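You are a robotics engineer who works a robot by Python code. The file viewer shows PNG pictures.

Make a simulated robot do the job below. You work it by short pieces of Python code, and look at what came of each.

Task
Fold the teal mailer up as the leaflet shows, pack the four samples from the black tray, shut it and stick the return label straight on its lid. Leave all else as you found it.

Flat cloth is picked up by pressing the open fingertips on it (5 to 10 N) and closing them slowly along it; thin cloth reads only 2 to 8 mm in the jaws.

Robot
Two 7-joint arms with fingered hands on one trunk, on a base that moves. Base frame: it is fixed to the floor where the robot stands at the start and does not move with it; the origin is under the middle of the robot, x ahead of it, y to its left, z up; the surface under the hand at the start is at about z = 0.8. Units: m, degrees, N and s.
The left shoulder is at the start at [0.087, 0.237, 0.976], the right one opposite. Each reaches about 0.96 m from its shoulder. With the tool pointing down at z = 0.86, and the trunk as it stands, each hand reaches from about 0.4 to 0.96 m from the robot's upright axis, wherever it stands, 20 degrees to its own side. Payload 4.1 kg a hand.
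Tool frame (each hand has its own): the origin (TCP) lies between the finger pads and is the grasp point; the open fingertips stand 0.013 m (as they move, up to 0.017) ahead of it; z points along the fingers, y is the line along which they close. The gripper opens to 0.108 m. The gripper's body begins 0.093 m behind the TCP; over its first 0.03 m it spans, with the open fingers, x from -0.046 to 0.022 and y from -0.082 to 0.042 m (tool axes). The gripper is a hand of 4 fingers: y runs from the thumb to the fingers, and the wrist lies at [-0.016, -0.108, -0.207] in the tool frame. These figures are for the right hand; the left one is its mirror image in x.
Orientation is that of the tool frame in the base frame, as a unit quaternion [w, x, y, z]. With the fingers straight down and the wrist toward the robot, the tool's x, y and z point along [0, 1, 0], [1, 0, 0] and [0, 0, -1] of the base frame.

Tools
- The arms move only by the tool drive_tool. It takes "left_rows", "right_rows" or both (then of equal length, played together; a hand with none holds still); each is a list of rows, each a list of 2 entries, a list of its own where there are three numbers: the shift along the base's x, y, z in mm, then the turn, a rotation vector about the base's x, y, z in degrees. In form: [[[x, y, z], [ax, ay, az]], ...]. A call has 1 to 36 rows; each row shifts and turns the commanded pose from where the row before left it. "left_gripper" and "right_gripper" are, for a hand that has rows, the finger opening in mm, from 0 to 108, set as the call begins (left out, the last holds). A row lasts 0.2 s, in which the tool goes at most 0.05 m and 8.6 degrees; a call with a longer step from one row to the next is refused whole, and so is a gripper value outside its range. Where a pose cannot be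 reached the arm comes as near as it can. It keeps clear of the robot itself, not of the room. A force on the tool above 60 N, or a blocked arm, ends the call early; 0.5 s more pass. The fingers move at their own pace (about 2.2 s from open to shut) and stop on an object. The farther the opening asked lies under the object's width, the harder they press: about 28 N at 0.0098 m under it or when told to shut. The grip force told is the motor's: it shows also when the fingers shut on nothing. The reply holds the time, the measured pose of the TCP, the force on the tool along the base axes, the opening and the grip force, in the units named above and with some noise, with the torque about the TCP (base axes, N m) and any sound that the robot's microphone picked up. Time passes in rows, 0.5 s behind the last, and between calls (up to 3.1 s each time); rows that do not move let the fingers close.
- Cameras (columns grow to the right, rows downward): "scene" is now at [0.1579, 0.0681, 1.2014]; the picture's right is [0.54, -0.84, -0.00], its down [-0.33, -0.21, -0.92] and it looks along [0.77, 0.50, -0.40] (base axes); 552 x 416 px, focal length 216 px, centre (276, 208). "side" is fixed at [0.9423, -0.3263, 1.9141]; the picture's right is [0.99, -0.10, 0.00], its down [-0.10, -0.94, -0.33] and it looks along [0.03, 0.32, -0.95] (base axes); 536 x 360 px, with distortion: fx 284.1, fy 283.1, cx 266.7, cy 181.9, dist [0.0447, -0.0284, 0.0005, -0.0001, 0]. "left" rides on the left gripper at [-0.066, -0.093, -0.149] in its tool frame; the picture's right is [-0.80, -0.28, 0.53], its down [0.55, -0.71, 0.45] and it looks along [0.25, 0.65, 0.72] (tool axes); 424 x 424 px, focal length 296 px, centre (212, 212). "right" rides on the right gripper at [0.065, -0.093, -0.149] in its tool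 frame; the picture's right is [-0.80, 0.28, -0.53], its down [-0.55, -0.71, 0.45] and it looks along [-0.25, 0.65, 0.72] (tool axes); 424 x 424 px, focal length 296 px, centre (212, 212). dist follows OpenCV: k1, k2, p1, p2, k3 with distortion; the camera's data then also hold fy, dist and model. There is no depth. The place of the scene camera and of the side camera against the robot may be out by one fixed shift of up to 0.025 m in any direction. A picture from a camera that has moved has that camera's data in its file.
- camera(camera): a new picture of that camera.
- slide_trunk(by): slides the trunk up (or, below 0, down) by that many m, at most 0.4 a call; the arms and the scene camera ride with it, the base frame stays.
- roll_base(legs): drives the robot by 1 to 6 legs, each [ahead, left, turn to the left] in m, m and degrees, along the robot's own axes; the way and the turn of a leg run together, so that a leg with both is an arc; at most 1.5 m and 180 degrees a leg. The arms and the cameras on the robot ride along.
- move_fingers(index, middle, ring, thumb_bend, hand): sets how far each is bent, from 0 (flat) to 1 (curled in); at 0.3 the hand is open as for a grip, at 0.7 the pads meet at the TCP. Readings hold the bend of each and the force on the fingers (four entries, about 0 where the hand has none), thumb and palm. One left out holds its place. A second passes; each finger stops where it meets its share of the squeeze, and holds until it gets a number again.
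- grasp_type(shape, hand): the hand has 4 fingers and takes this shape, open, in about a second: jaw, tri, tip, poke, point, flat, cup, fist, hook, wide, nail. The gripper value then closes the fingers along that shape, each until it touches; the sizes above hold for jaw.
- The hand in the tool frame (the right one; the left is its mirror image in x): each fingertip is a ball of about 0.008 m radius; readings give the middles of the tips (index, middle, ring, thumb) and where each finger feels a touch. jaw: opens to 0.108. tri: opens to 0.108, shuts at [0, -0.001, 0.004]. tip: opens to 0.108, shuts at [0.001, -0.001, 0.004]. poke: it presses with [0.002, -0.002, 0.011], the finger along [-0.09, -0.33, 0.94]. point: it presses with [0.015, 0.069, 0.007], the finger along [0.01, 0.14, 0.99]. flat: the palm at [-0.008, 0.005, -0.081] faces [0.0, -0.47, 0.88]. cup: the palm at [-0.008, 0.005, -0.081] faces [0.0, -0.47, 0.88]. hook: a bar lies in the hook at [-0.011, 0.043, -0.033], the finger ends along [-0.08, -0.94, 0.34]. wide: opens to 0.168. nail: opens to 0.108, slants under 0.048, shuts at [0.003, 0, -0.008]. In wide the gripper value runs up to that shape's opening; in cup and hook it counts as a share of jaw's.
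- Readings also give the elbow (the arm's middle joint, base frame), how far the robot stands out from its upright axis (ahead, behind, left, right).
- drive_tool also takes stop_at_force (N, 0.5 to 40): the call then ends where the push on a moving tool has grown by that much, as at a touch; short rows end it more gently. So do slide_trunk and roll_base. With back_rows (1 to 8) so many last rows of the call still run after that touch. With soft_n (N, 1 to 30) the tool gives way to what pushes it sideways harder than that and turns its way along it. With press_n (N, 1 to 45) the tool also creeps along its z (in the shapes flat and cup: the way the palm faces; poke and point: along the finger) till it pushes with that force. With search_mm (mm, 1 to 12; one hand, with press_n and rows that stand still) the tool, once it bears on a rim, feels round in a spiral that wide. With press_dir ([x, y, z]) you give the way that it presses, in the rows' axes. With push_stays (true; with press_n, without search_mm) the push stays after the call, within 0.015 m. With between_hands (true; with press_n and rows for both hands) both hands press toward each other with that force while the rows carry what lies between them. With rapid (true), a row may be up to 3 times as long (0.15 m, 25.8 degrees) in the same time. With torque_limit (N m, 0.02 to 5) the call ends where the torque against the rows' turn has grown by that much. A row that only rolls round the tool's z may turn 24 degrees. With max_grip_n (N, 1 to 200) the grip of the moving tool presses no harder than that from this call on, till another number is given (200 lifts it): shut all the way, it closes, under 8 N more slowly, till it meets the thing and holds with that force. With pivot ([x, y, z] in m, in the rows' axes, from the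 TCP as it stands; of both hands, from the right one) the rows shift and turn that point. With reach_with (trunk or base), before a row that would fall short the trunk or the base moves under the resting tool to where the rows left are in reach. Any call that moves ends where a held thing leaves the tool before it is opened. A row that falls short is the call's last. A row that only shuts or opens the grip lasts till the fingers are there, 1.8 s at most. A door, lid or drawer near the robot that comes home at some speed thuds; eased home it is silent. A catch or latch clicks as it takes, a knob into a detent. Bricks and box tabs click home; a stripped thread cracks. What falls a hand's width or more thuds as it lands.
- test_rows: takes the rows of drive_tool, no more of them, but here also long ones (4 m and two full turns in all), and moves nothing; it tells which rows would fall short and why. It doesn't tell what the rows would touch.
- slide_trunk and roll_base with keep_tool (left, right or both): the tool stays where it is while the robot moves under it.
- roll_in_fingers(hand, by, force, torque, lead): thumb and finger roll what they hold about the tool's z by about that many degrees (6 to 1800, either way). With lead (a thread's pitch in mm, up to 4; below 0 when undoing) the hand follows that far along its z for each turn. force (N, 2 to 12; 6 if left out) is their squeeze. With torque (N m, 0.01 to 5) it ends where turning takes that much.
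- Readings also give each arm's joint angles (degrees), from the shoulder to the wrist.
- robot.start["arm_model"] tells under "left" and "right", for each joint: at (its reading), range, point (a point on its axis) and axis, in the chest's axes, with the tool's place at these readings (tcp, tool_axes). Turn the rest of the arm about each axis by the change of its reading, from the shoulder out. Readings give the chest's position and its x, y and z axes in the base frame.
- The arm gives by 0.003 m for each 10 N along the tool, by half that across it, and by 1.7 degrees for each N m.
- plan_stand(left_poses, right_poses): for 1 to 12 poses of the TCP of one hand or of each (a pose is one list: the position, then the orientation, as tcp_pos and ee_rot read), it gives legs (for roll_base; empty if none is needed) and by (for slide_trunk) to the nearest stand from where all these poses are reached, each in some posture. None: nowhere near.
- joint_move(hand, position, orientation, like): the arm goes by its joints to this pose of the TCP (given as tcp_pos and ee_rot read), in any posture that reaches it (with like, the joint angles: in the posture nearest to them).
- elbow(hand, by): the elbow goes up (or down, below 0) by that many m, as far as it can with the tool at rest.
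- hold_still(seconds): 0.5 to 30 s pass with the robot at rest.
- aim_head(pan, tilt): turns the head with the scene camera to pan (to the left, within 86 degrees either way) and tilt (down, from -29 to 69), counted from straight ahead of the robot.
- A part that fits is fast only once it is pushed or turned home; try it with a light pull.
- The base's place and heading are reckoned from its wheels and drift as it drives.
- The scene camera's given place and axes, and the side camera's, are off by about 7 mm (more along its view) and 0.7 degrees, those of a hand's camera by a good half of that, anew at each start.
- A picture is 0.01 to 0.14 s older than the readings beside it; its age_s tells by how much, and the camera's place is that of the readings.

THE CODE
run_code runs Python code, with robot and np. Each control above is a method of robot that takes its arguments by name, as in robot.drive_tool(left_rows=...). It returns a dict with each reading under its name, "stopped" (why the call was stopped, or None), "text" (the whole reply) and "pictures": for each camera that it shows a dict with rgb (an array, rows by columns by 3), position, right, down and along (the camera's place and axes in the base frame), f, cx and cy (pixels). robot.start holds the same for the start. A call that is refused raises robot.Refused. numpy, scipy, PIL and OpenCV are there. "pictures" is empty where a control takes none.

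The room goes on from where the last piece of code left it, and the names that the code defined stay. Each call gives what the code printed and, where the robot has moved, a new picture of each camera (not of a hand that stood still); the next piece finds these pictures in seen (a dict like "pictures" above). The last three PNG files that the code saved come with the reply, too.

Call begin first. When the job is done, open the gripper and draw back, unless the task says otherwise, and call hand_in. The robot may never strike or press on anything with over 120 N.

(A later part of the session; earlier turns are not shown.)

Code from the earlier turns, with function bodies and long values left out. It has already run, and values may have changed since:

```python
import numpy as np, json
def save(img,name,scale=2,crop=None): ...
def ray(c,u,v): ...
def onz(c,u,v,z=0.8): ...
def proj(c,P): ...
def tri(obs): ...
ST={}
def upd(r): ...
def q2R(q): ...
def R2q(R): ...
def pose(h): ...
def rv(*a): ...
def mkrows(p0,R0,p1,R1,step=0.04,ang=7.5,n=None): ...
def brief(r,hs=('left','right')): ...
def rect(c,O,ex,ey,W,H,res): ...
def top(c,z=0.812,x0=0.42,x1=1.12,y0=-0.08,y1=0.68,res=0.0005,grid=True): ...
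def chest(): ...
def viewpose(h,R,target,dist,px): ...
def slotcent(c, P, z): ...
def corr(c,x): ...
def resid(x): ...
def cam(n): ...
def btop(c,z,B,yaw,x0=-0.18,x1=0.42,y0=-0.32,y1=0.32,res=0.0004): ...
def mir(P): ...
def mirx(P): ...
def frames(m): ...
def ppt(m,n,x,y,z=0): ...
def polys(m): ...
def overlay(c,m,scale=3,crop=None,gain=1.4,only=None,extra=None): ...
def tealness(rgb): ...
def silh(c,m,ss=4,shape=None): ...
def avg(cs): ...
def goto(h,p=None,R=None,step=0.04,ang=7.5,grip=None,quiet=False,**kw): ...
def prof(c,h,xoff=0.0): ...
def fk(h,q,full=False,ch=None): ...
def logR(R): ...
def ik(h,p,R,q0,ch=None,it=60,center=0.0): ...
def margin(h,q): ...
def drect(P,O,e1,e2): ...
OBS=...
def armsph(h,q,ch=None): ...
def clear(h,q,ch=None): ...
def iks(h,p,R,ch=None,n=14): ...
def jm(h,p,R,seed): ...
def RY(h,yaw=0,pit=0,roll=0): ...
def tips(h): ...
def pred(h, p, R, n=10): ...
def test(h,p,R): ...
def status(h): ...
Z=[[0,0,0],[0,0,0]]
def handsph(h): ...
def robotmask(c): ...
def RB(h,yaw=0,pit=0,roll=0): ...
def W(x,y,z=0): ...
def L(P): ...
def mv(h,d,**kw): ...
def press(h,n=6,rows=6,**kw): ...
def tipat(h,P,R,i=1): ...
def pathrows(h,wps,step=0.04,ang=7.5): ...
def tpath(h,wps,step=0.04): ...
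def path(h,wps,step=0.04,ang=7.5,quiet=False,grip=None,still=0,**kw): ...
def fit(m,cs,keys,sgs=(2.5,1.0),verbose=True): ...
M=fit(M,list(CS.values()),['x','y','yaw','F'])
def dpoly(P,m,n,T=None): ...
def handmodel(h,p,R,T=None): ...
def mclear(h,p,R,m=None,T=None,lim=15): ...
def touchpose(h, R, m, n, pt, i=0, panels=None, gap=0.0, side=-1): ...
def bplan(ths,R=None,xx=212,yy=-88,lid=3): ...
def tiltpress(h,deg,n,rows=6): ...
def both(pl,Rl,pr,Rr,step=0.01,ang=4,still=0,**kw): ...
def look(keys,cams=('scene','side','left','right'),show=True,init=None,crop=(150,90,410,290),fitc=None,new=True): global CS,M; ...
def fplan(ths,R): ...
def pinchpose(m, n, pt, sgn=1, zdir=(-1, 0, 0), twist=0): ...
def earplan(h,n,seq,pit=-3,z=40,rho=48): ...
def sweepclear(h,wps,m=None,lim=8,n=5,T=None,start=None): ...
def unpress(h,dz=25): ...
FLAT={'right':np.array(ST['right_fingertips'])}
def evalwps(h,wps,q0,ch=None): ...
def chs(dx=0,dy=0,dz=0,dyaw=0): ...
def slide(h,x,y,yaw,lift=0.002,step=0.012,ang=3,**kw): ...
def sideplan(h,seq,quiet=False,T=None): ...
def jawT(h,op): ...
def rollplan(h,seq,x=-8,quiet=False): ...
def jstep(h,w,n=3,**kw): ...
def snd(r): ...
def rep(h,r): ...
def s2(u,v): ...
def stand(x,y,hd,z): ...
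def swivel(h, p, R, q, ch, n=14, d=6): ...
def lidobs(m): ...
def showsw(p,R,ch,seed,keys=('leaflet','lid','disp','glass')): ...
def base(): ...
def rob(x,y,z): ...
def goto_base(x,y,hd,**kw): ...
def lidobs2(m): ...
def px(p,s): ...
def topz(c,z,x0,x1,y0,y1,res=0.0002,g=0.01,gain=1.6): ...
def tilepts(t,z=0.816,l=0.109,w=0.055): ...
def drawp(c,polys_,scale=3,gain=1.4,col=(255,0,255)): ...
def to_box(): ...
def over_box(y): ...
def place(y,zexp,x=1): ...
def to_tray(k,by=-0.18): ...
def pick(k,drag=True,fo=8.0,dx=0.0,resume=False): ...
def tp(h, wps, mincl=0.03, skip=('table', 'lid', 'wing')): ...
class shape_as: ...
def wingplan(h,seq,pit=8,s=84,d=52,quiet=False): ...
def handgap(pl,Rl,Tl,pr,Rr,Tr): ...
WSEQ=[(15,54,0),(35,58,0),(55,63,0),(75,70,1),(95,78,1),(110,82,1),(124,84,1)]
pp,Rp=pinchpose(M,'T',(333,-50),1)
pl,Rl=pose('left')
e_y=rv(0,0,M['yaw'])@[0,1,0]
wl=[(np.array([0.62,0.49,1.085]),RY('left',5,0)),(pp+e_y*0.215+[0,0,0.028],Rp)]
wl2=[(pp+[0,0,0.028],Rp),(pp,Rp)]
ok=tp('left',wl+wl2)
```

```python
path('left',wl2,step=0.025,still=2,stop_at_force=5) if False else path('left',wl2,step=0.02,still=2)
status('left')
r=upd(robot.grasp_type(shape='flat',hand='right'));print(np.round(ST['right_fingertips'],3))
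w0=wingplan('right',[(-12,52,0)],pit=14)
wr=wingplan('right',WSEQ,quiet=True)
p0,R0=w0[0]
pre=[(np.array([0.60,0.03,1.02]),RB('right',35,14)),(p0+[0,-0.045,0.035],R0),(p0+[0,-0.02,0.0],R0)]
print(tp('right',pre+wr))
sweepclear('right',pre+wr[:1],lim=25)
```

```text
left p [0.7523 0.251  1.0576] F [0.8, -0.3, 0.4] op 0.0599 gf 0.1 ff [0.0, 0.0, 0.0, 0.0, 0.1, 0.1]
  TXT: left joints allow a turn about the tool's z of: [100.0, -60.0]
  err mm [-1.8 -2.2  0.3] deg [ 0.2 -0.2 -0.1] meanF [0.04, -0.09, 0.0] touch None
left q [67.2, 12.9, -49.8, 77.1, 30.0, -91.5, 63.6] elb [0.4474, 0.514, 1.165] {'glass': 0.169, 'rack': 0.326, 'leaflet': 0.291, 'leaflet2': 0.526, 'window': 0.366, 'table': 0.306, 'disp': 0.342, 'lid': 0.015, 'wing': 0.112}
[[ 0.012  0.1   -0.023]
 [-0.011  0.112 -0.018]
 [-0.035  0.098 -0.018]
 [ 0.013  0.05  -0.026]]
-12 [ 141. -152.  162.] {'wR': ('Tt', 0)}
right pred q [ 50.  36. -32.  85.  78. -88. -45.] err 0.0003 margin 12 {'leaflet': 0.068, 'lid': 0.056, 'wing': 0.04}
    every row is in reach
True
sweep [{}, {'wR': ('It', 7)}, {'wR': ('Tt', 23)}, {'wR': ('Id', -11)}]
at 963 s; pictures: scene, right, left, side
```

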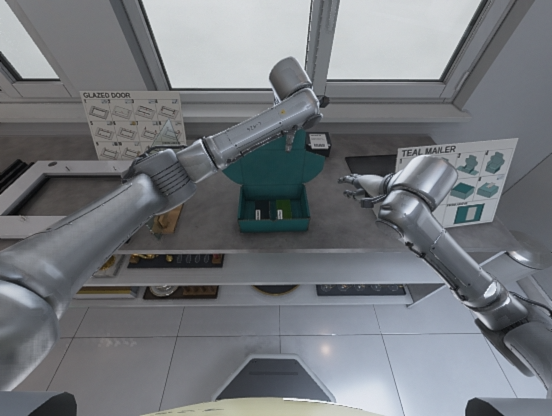

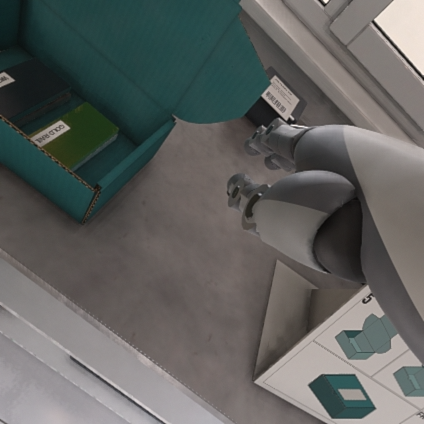

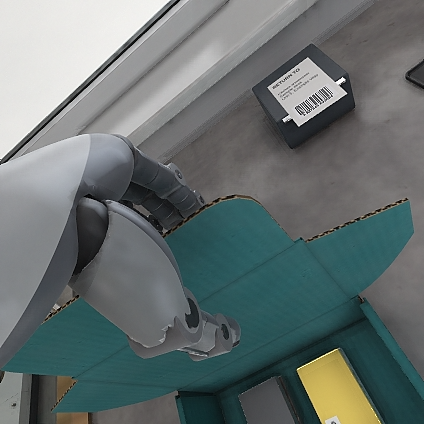

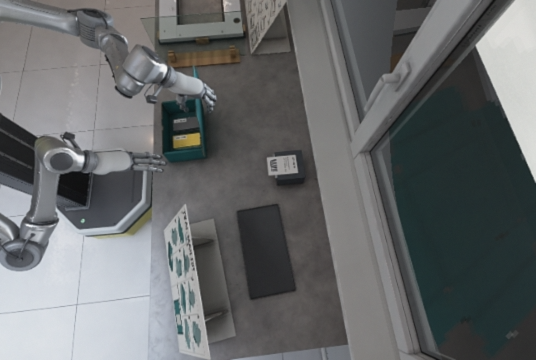

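```python
r=upd(robot.drive_tool(left_rows=[Z]*9,left_gripper=0,max_grip_n=20));rep('left',r)
pre=[(np.array([0.62,0.035,1.02]),RB('right',15,14)),(np.array([0.72,0.025,1.01]),RB('right',25,14)),(p0+[0,-0.035,0.02],R0),(p0+[0,-0.02,0.0],R0)]
ok=tp('right',pre+wr)
sweepclear('right',pre,lim=30)
assert ok
path('right',pre,step=0.03)
print(handgap(*pose('left'),None,*pose('right'),None))
look(None)
status('right')
```

```text
op 0.0002 f [102. -50. 253.] th [ 89. -54. 255.] F [0.12, -0.11, 0.11] ff [6.7, 6.8, 3.4, 0.0, 16.8, 0.1] gf 20.2 []
right pred q [ 50.  36. -32.  85.  77. -89. -45.] err 0.0003 margin 13 {'leaflet': 0.068, 'lid': 0.056, 'wing': 0.04}
    every row is in reach
sweep [{}, {}, {}, {'wR': ('Tt', 21)}]
right p [0.7491 0.0415 0.9642] F [-0.5, -0.1, 0.1] op 0.0 gf 0.0 ff [0.0, 0.0, 0.0, 0.2, 0.0, 0.0]
  TXT: right joints allow a turn about the tool's z of: [110.0, -30.0]
  err mm [-1.6 -1.   0.7] deg [ 0.1 -0.  -0. ] meanF None touch None
(0.112, 'It', 'Id')
right q [53.1, 34.2, -31.2, 72.4, 63.5, -83.8, -24.2] elb [0.3955, -0.0942, 1.136] {'glass': 0.594, 'rack': 0.592, 'leaflet': 0.085, 'leaflet2': 0.666, 'window': 0.358, 'table': 0.222, 'disp': 0.245, 'lid': 0.097, 'wing': 0.043}
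at 972 s; pictures: scene, right, left, side, v.png
```

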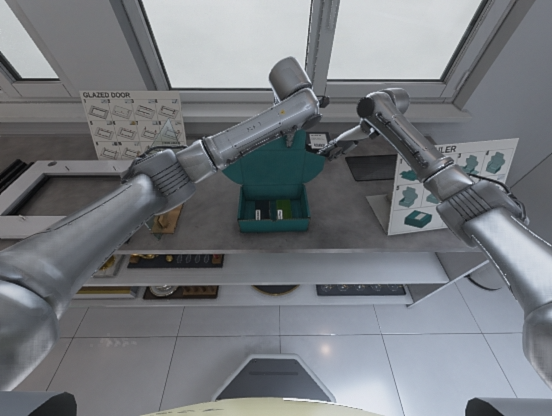

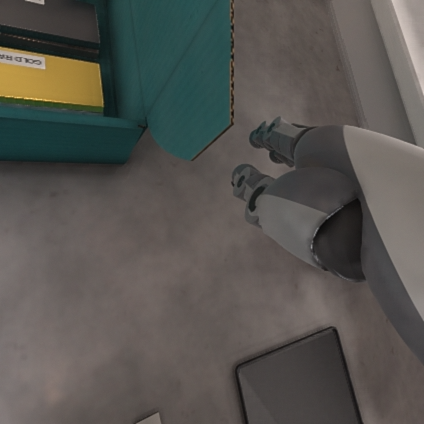

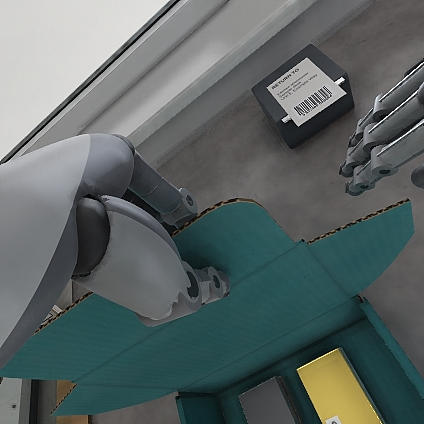

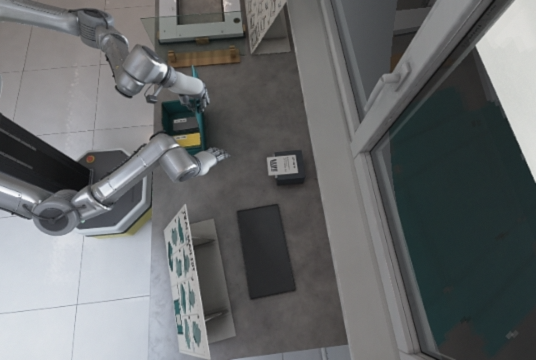

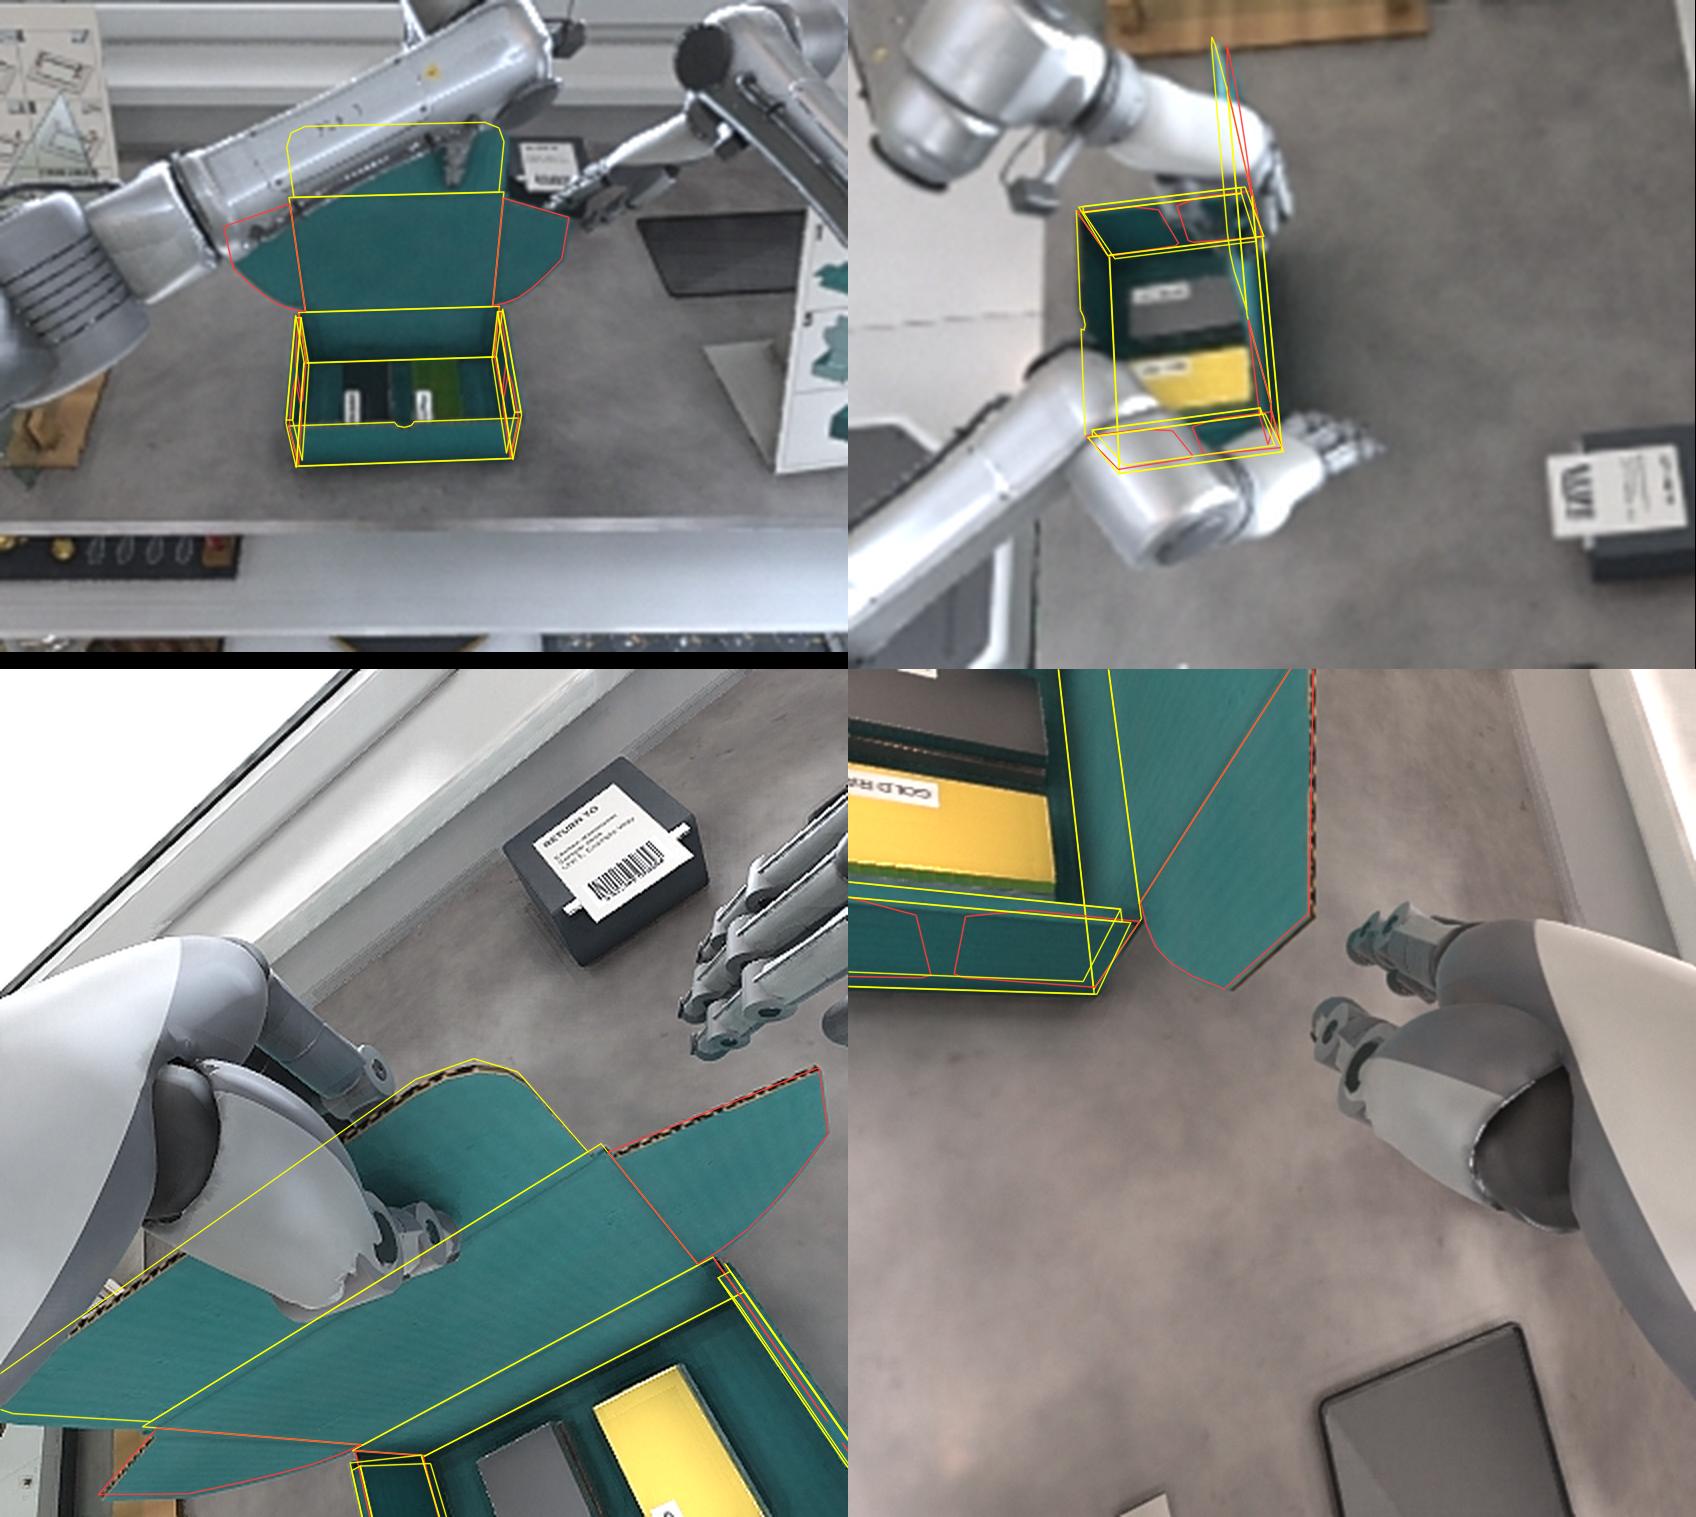

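```python
wr=wingplan('right',WSEQ,quiet=True)
pm=wingplan('right',[(2,53,0)],pit=11)
sweepclear('right',pm,lim=30)
r=path('right',[(p0+[0,-0.006,0],R0)]+pm+wr[:2],step=0.006,ang=3,stop_at_force=6,still=2)
print('L',r['left_contact_force'],r.get('left_mean force'))
look(['x','y','yaw','lid','wR','T'],init={'wR':35},fitc=('scene','left','right'))
```

```text
2 [ 110. -162.  164.] {'wR': ('Id', 0)}
sweep [{'wR': ('Id', -2)}]
right p [0.6891 0.0426 0.9565] F [1.8, -0.4, -0.2] op 0.0 gf 0.0 ff [1.3, 0.0, 0.0, 0.0, 0.0, 0.0]
  TXT: right joints allow a turn about the tool's z of: [140.0, -80.0]
  err mm [-1.1 -1.2  0.7] deg [ 0.2  0.1 -0.2] meanF [1.33, -0.98, -0.05] touch [[0.0177, 0.0808, -0.0513], None, None, None]
L [-0.9, 0.6, 0.4] [-0.73, 1.09, 0.02]
{'x': 0.6517, 'y': 0.2964, 'yaw': 1.4, 'lid': 2.5, 'wR': 14.4, 'T': -2.6} rms 0.106
at 976 s; pictures: scene, right, side, v.png
```

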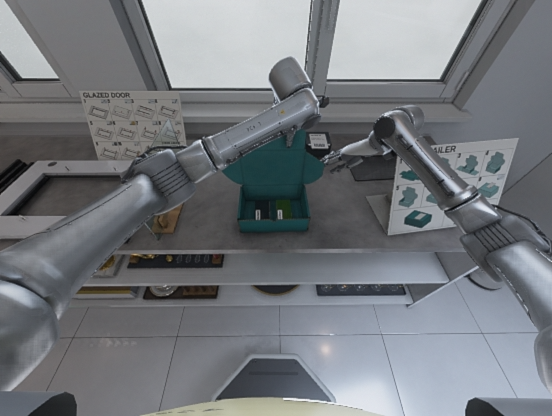

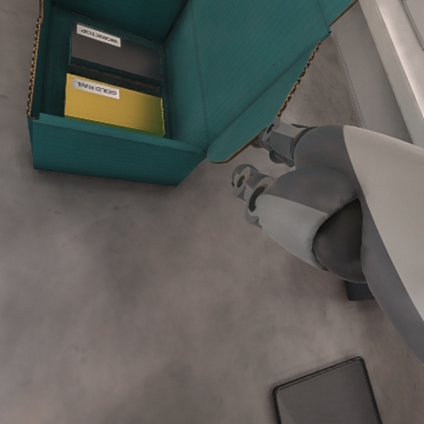

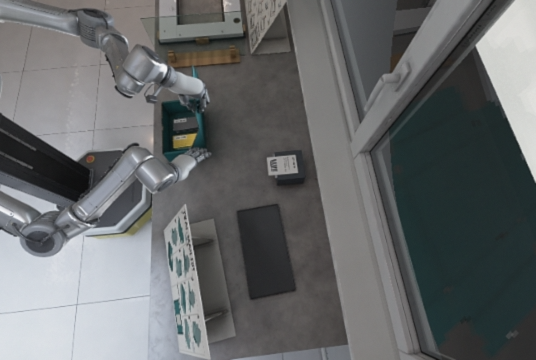

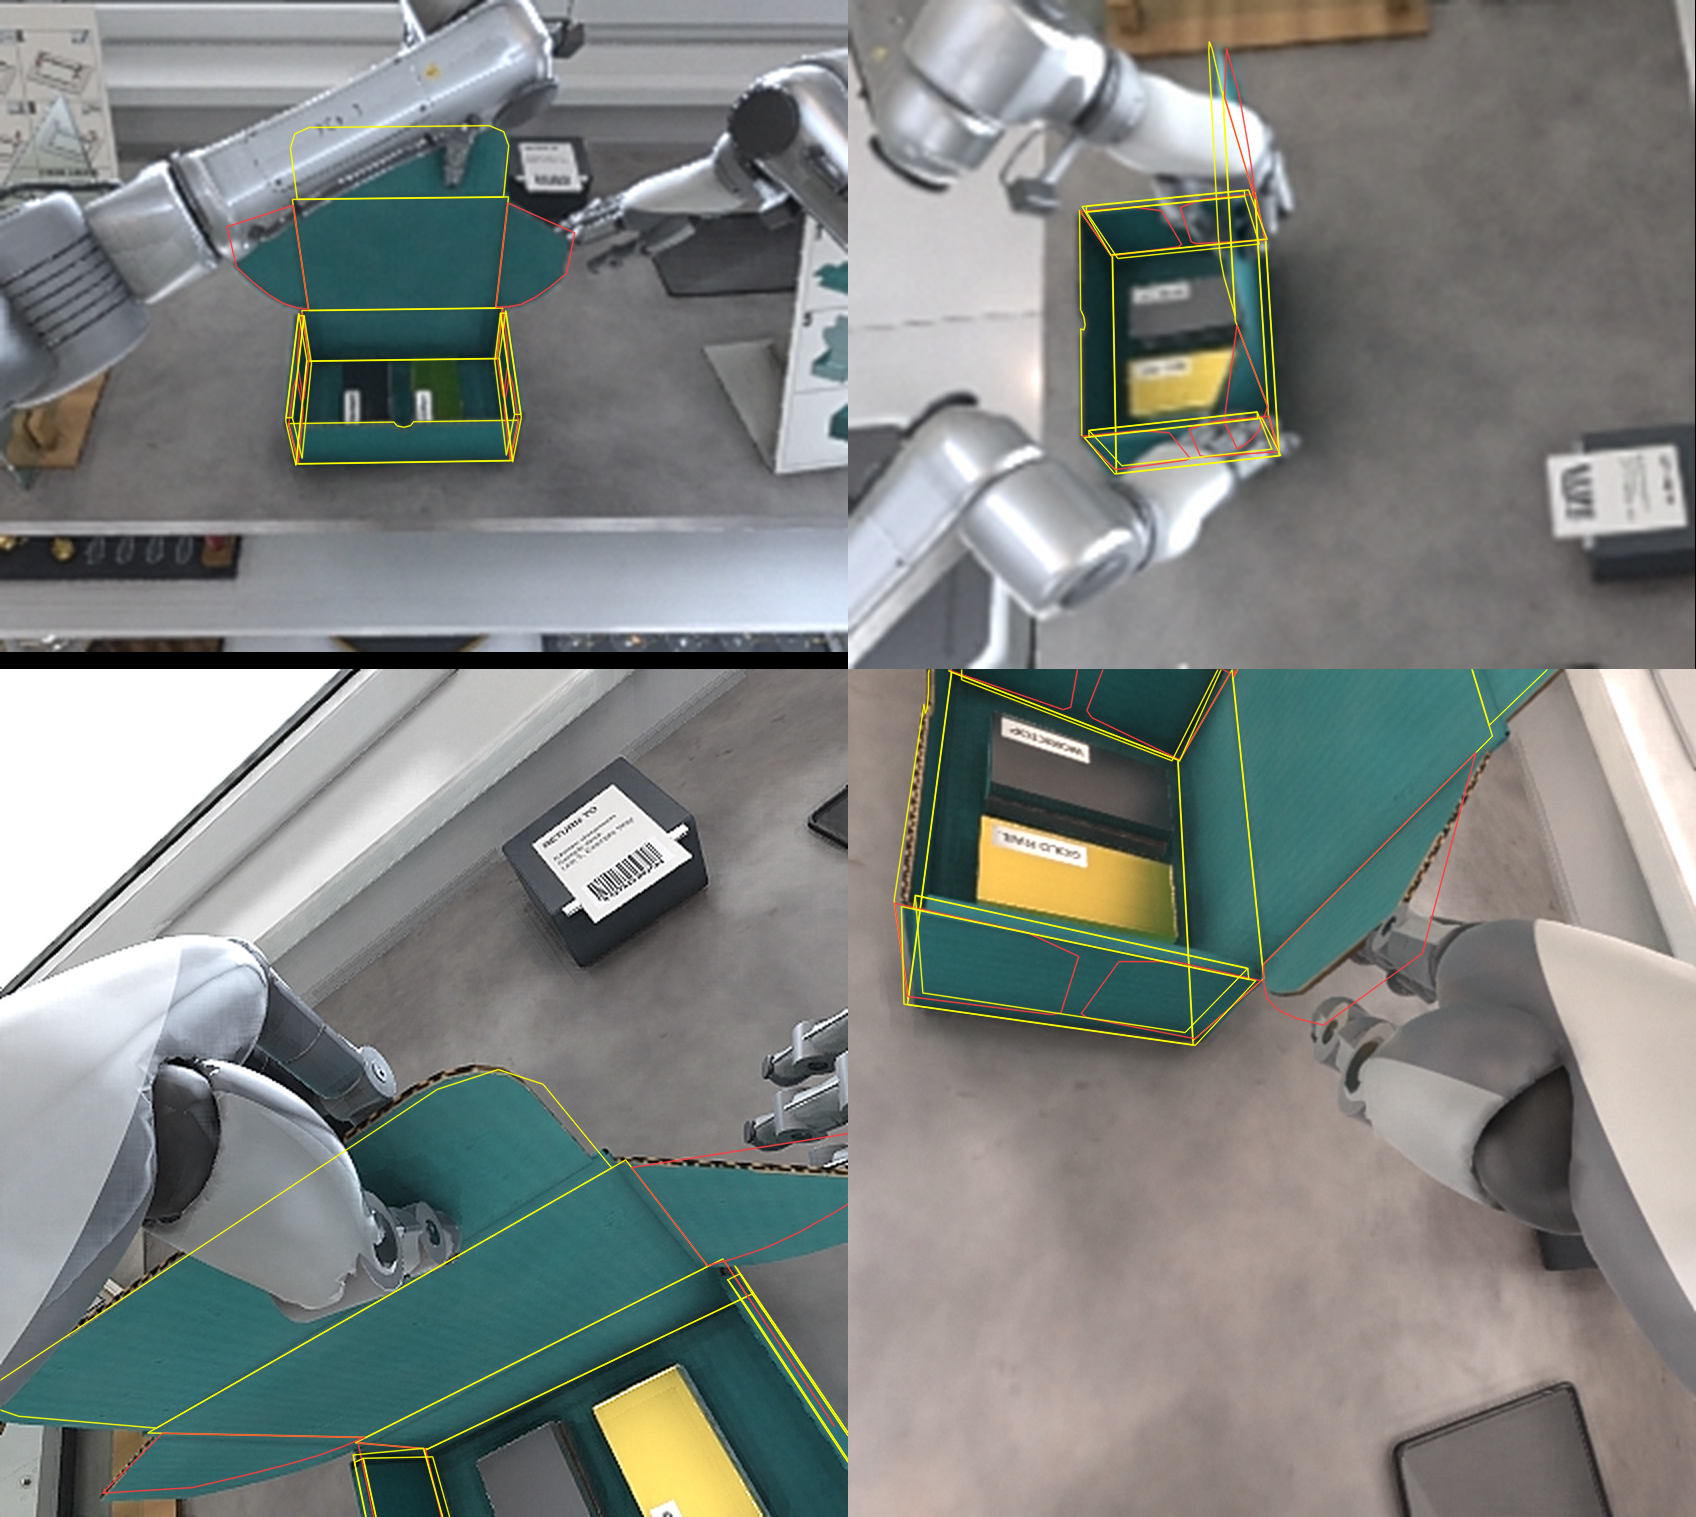

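```python
M.update(x=0.652,y=0.298,yaw=2.81,lid=0,T=3,wR=75)
r=path('right',wr[2:4],step=0.006,ang=3,stop_at_force=6,still=2)
print('L',r.get('left_mean force'))
look(None)
```

```text
right p [0.6581 0.0572 0.9636] F [0.1, -0.8, -0.7] op 0.0 gf 0.0 ff [1.5, 0.1, 0.0, 0.1, 0.1, 0.0]
  TXT: right joints allow a turn about the tool's z of: [170.0, -120.0]
  err mm [ 0.6 -0.1 -1.6] deg [-0.3 -0.5  0.2] meanF [0.44, -1.22, -0.78] touch [[0.0186, 0.1133, -0.0259], None, None, None]
L [-0.73, 1.82, -0.04]
at 978 s; pictures: scene, right, side, v.png
```

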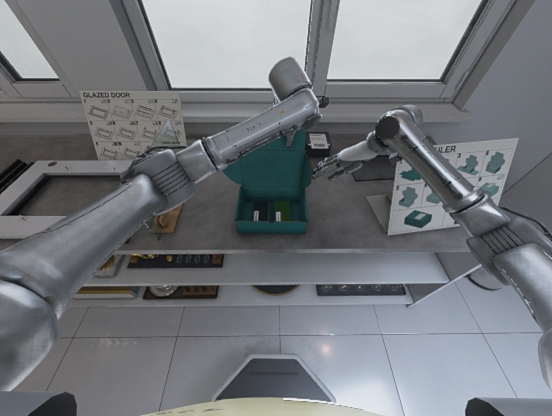

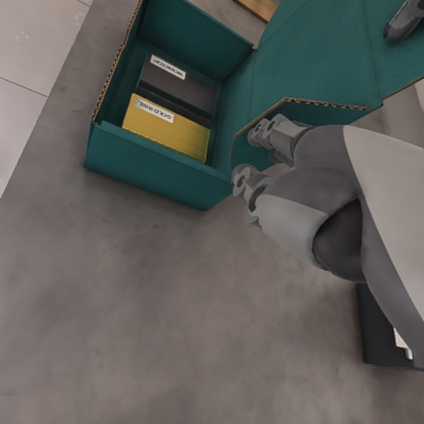

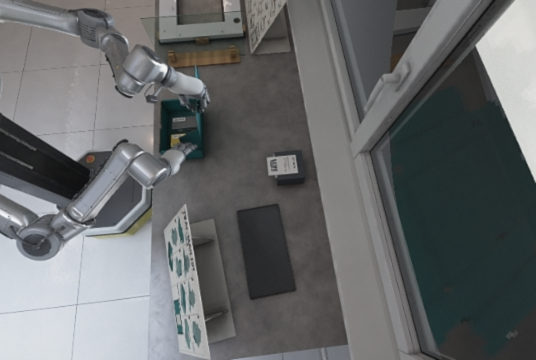

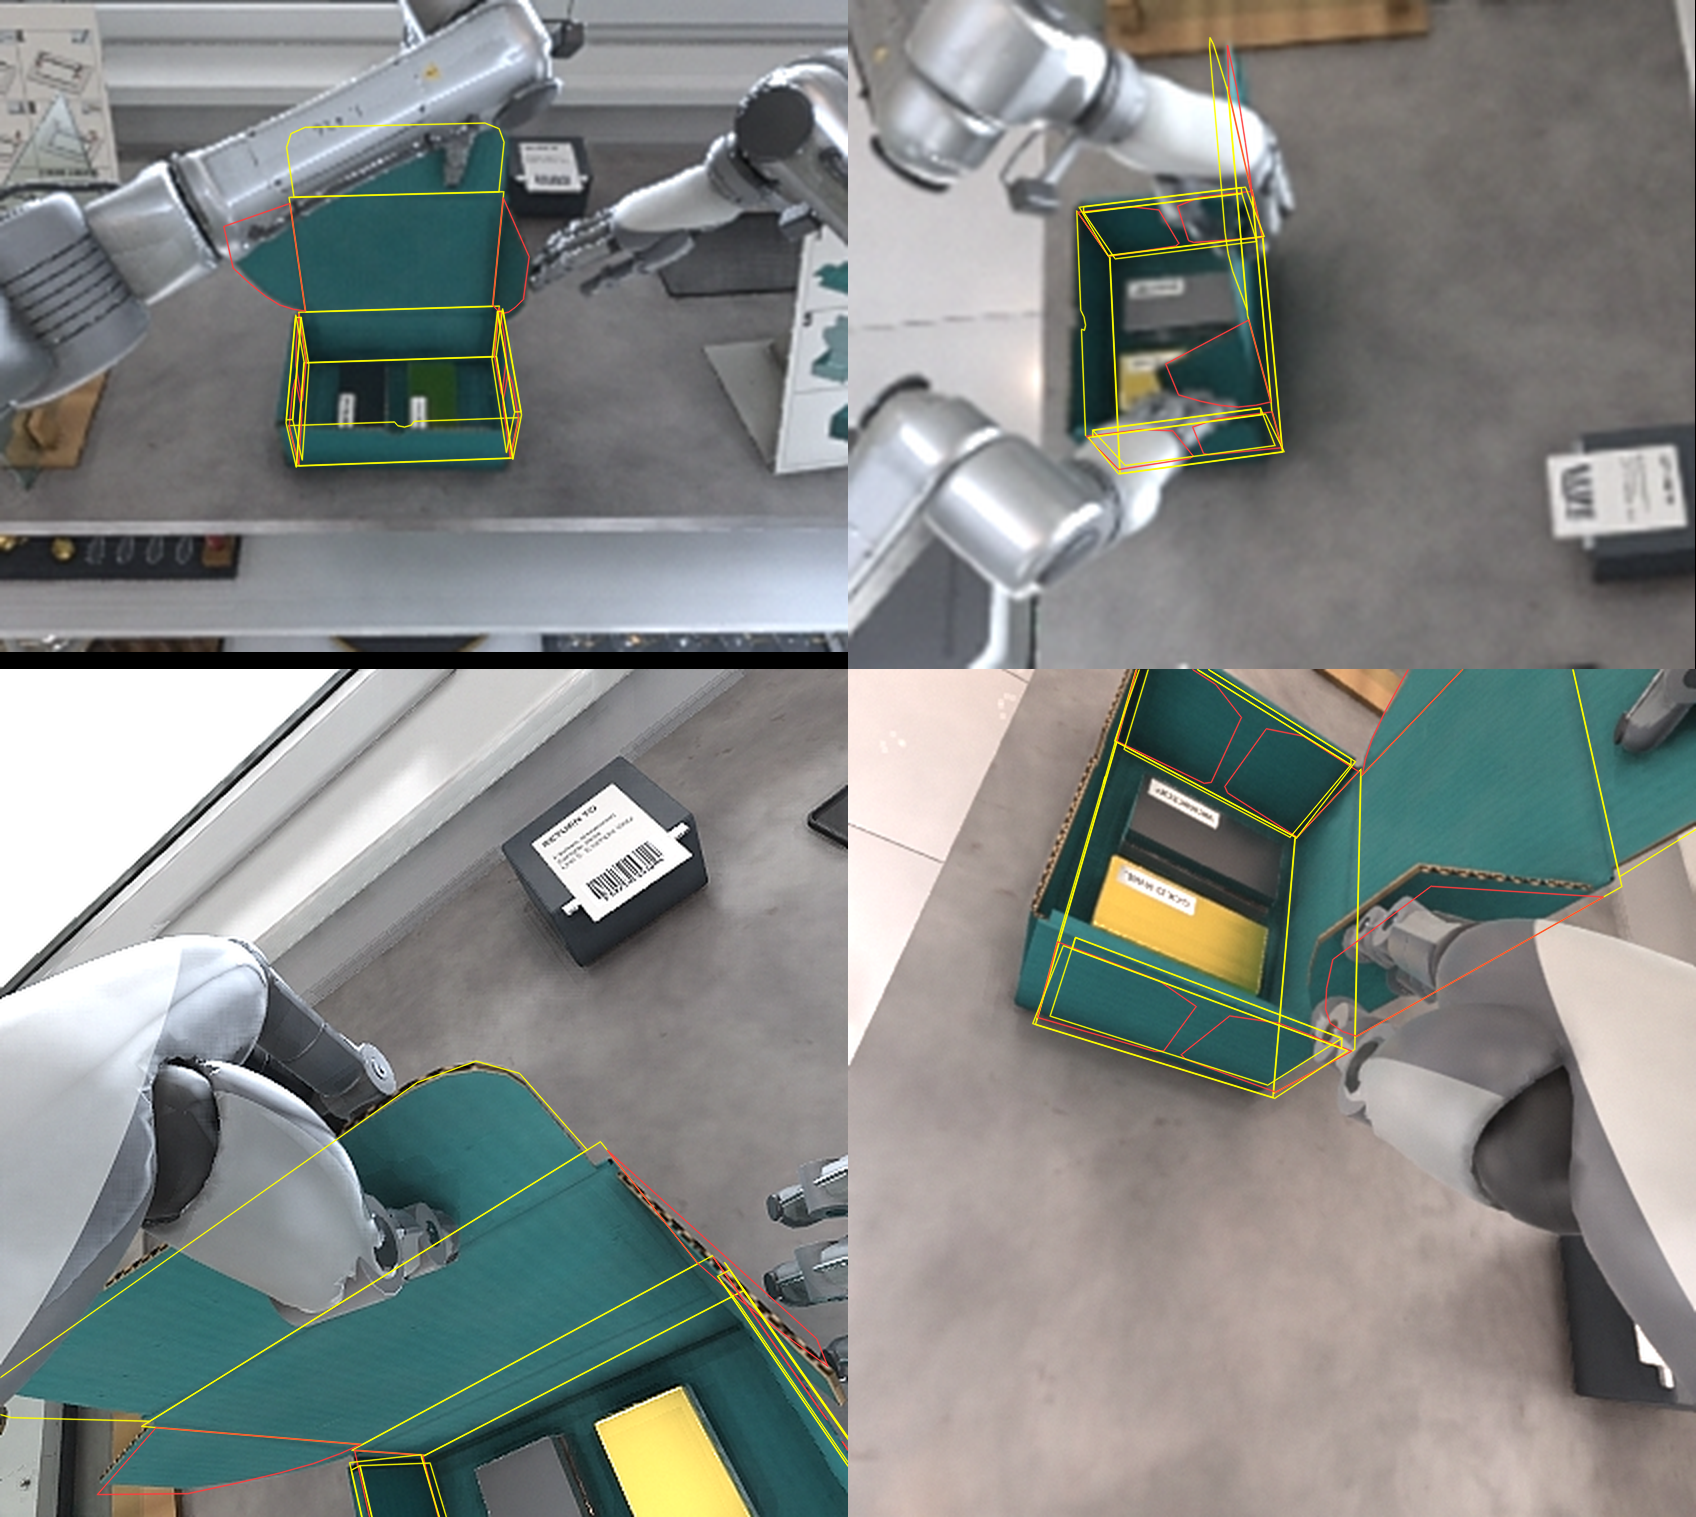

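```python
look(['x','y','yaw','lid','wR','T'],init={'x':0.644,'y':0.304,'yaw':-0.8,'lid':-3,'T':3,'wR':72},fitc=('scene','left','right'),new=False)
```

```text
{'x': 0.6446, 'y': 0.3034, 'yaw': 0.1, 'lid': -2.1, 'wR': 76.1, 'T': 1.2} rms 0.162
at 978 s; pictures: v.png
```

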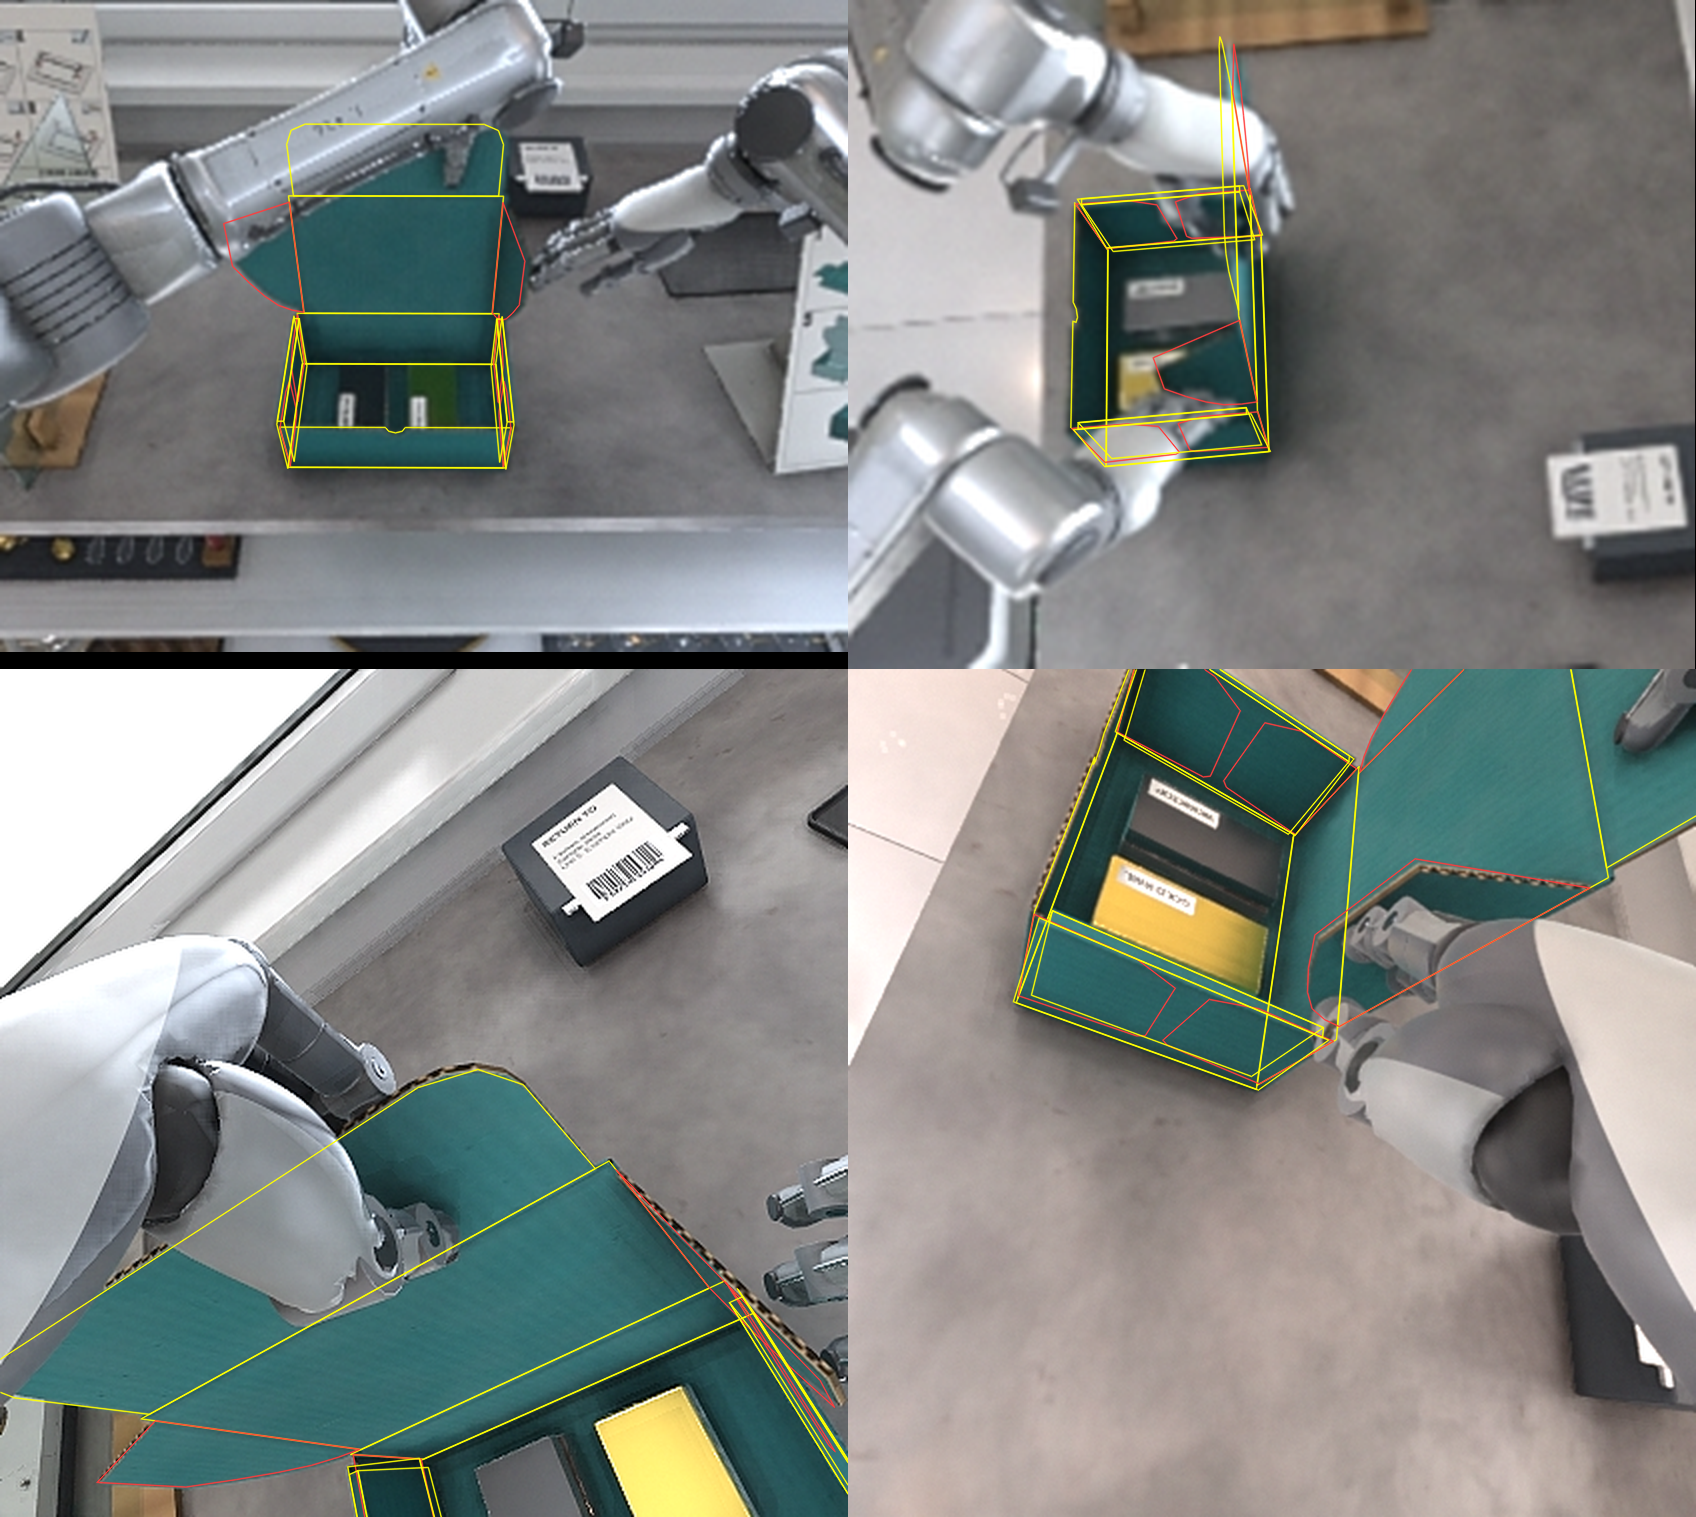

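```python
M.update(wR=74)
w2=wingplan('right',[(90,76,1),(105,81,1),(120,84,1)])
for p,R in w2:print(handgap(*pose('left'),None,p,R,None))
assert tp('right',w2)
r=path('right',w2,step=0.006,ang=3,stop_at_force=6,still=3)
print('L',r.get('left_mean force'))
M.update(wR=120)
look(None)
```

```text
90 [  42. -119.  172.] {'wR': ('Mt', 0)}
105 [  42. -105.  172.] {'wR': ('Mt', 0)}
120 [ 43. -94. 172.] {'wR': ('Rt', 0)}
(0.089, 'It', 'Rd')
(0.075, 'Tt', 'Rd')
(0.064, 'Tt', 'Rd')
right pred q [ 46.  37. -30.  90.  76. -89. -41.] err 0.0 margin 26 {'leaflet': 0.108, 'lid': 0.07, 'wing': 0.056}
    every row is in reach
right p [0.6648 0.098  0.9675] F [-0.9, -1.8, -0.4] op 0.0 gf 0.2 ff [0.0, 0.0, 2.6, 0.0, 0.1, 0.1]
  TXT: right joints allow a turn about the tool's z of: [130.0, -80.0]
  err mm [-0.2  2.3  0.4] deg [0.2 0.2 0.2] meanF [-0.49, -2.55, -0.43] touch [None, None, [-0.0394, 0.112, -0.0226], None]
L [0.56, 2.69, 0.01]
at 982 s; pictures: scene, right, side, v.png
```

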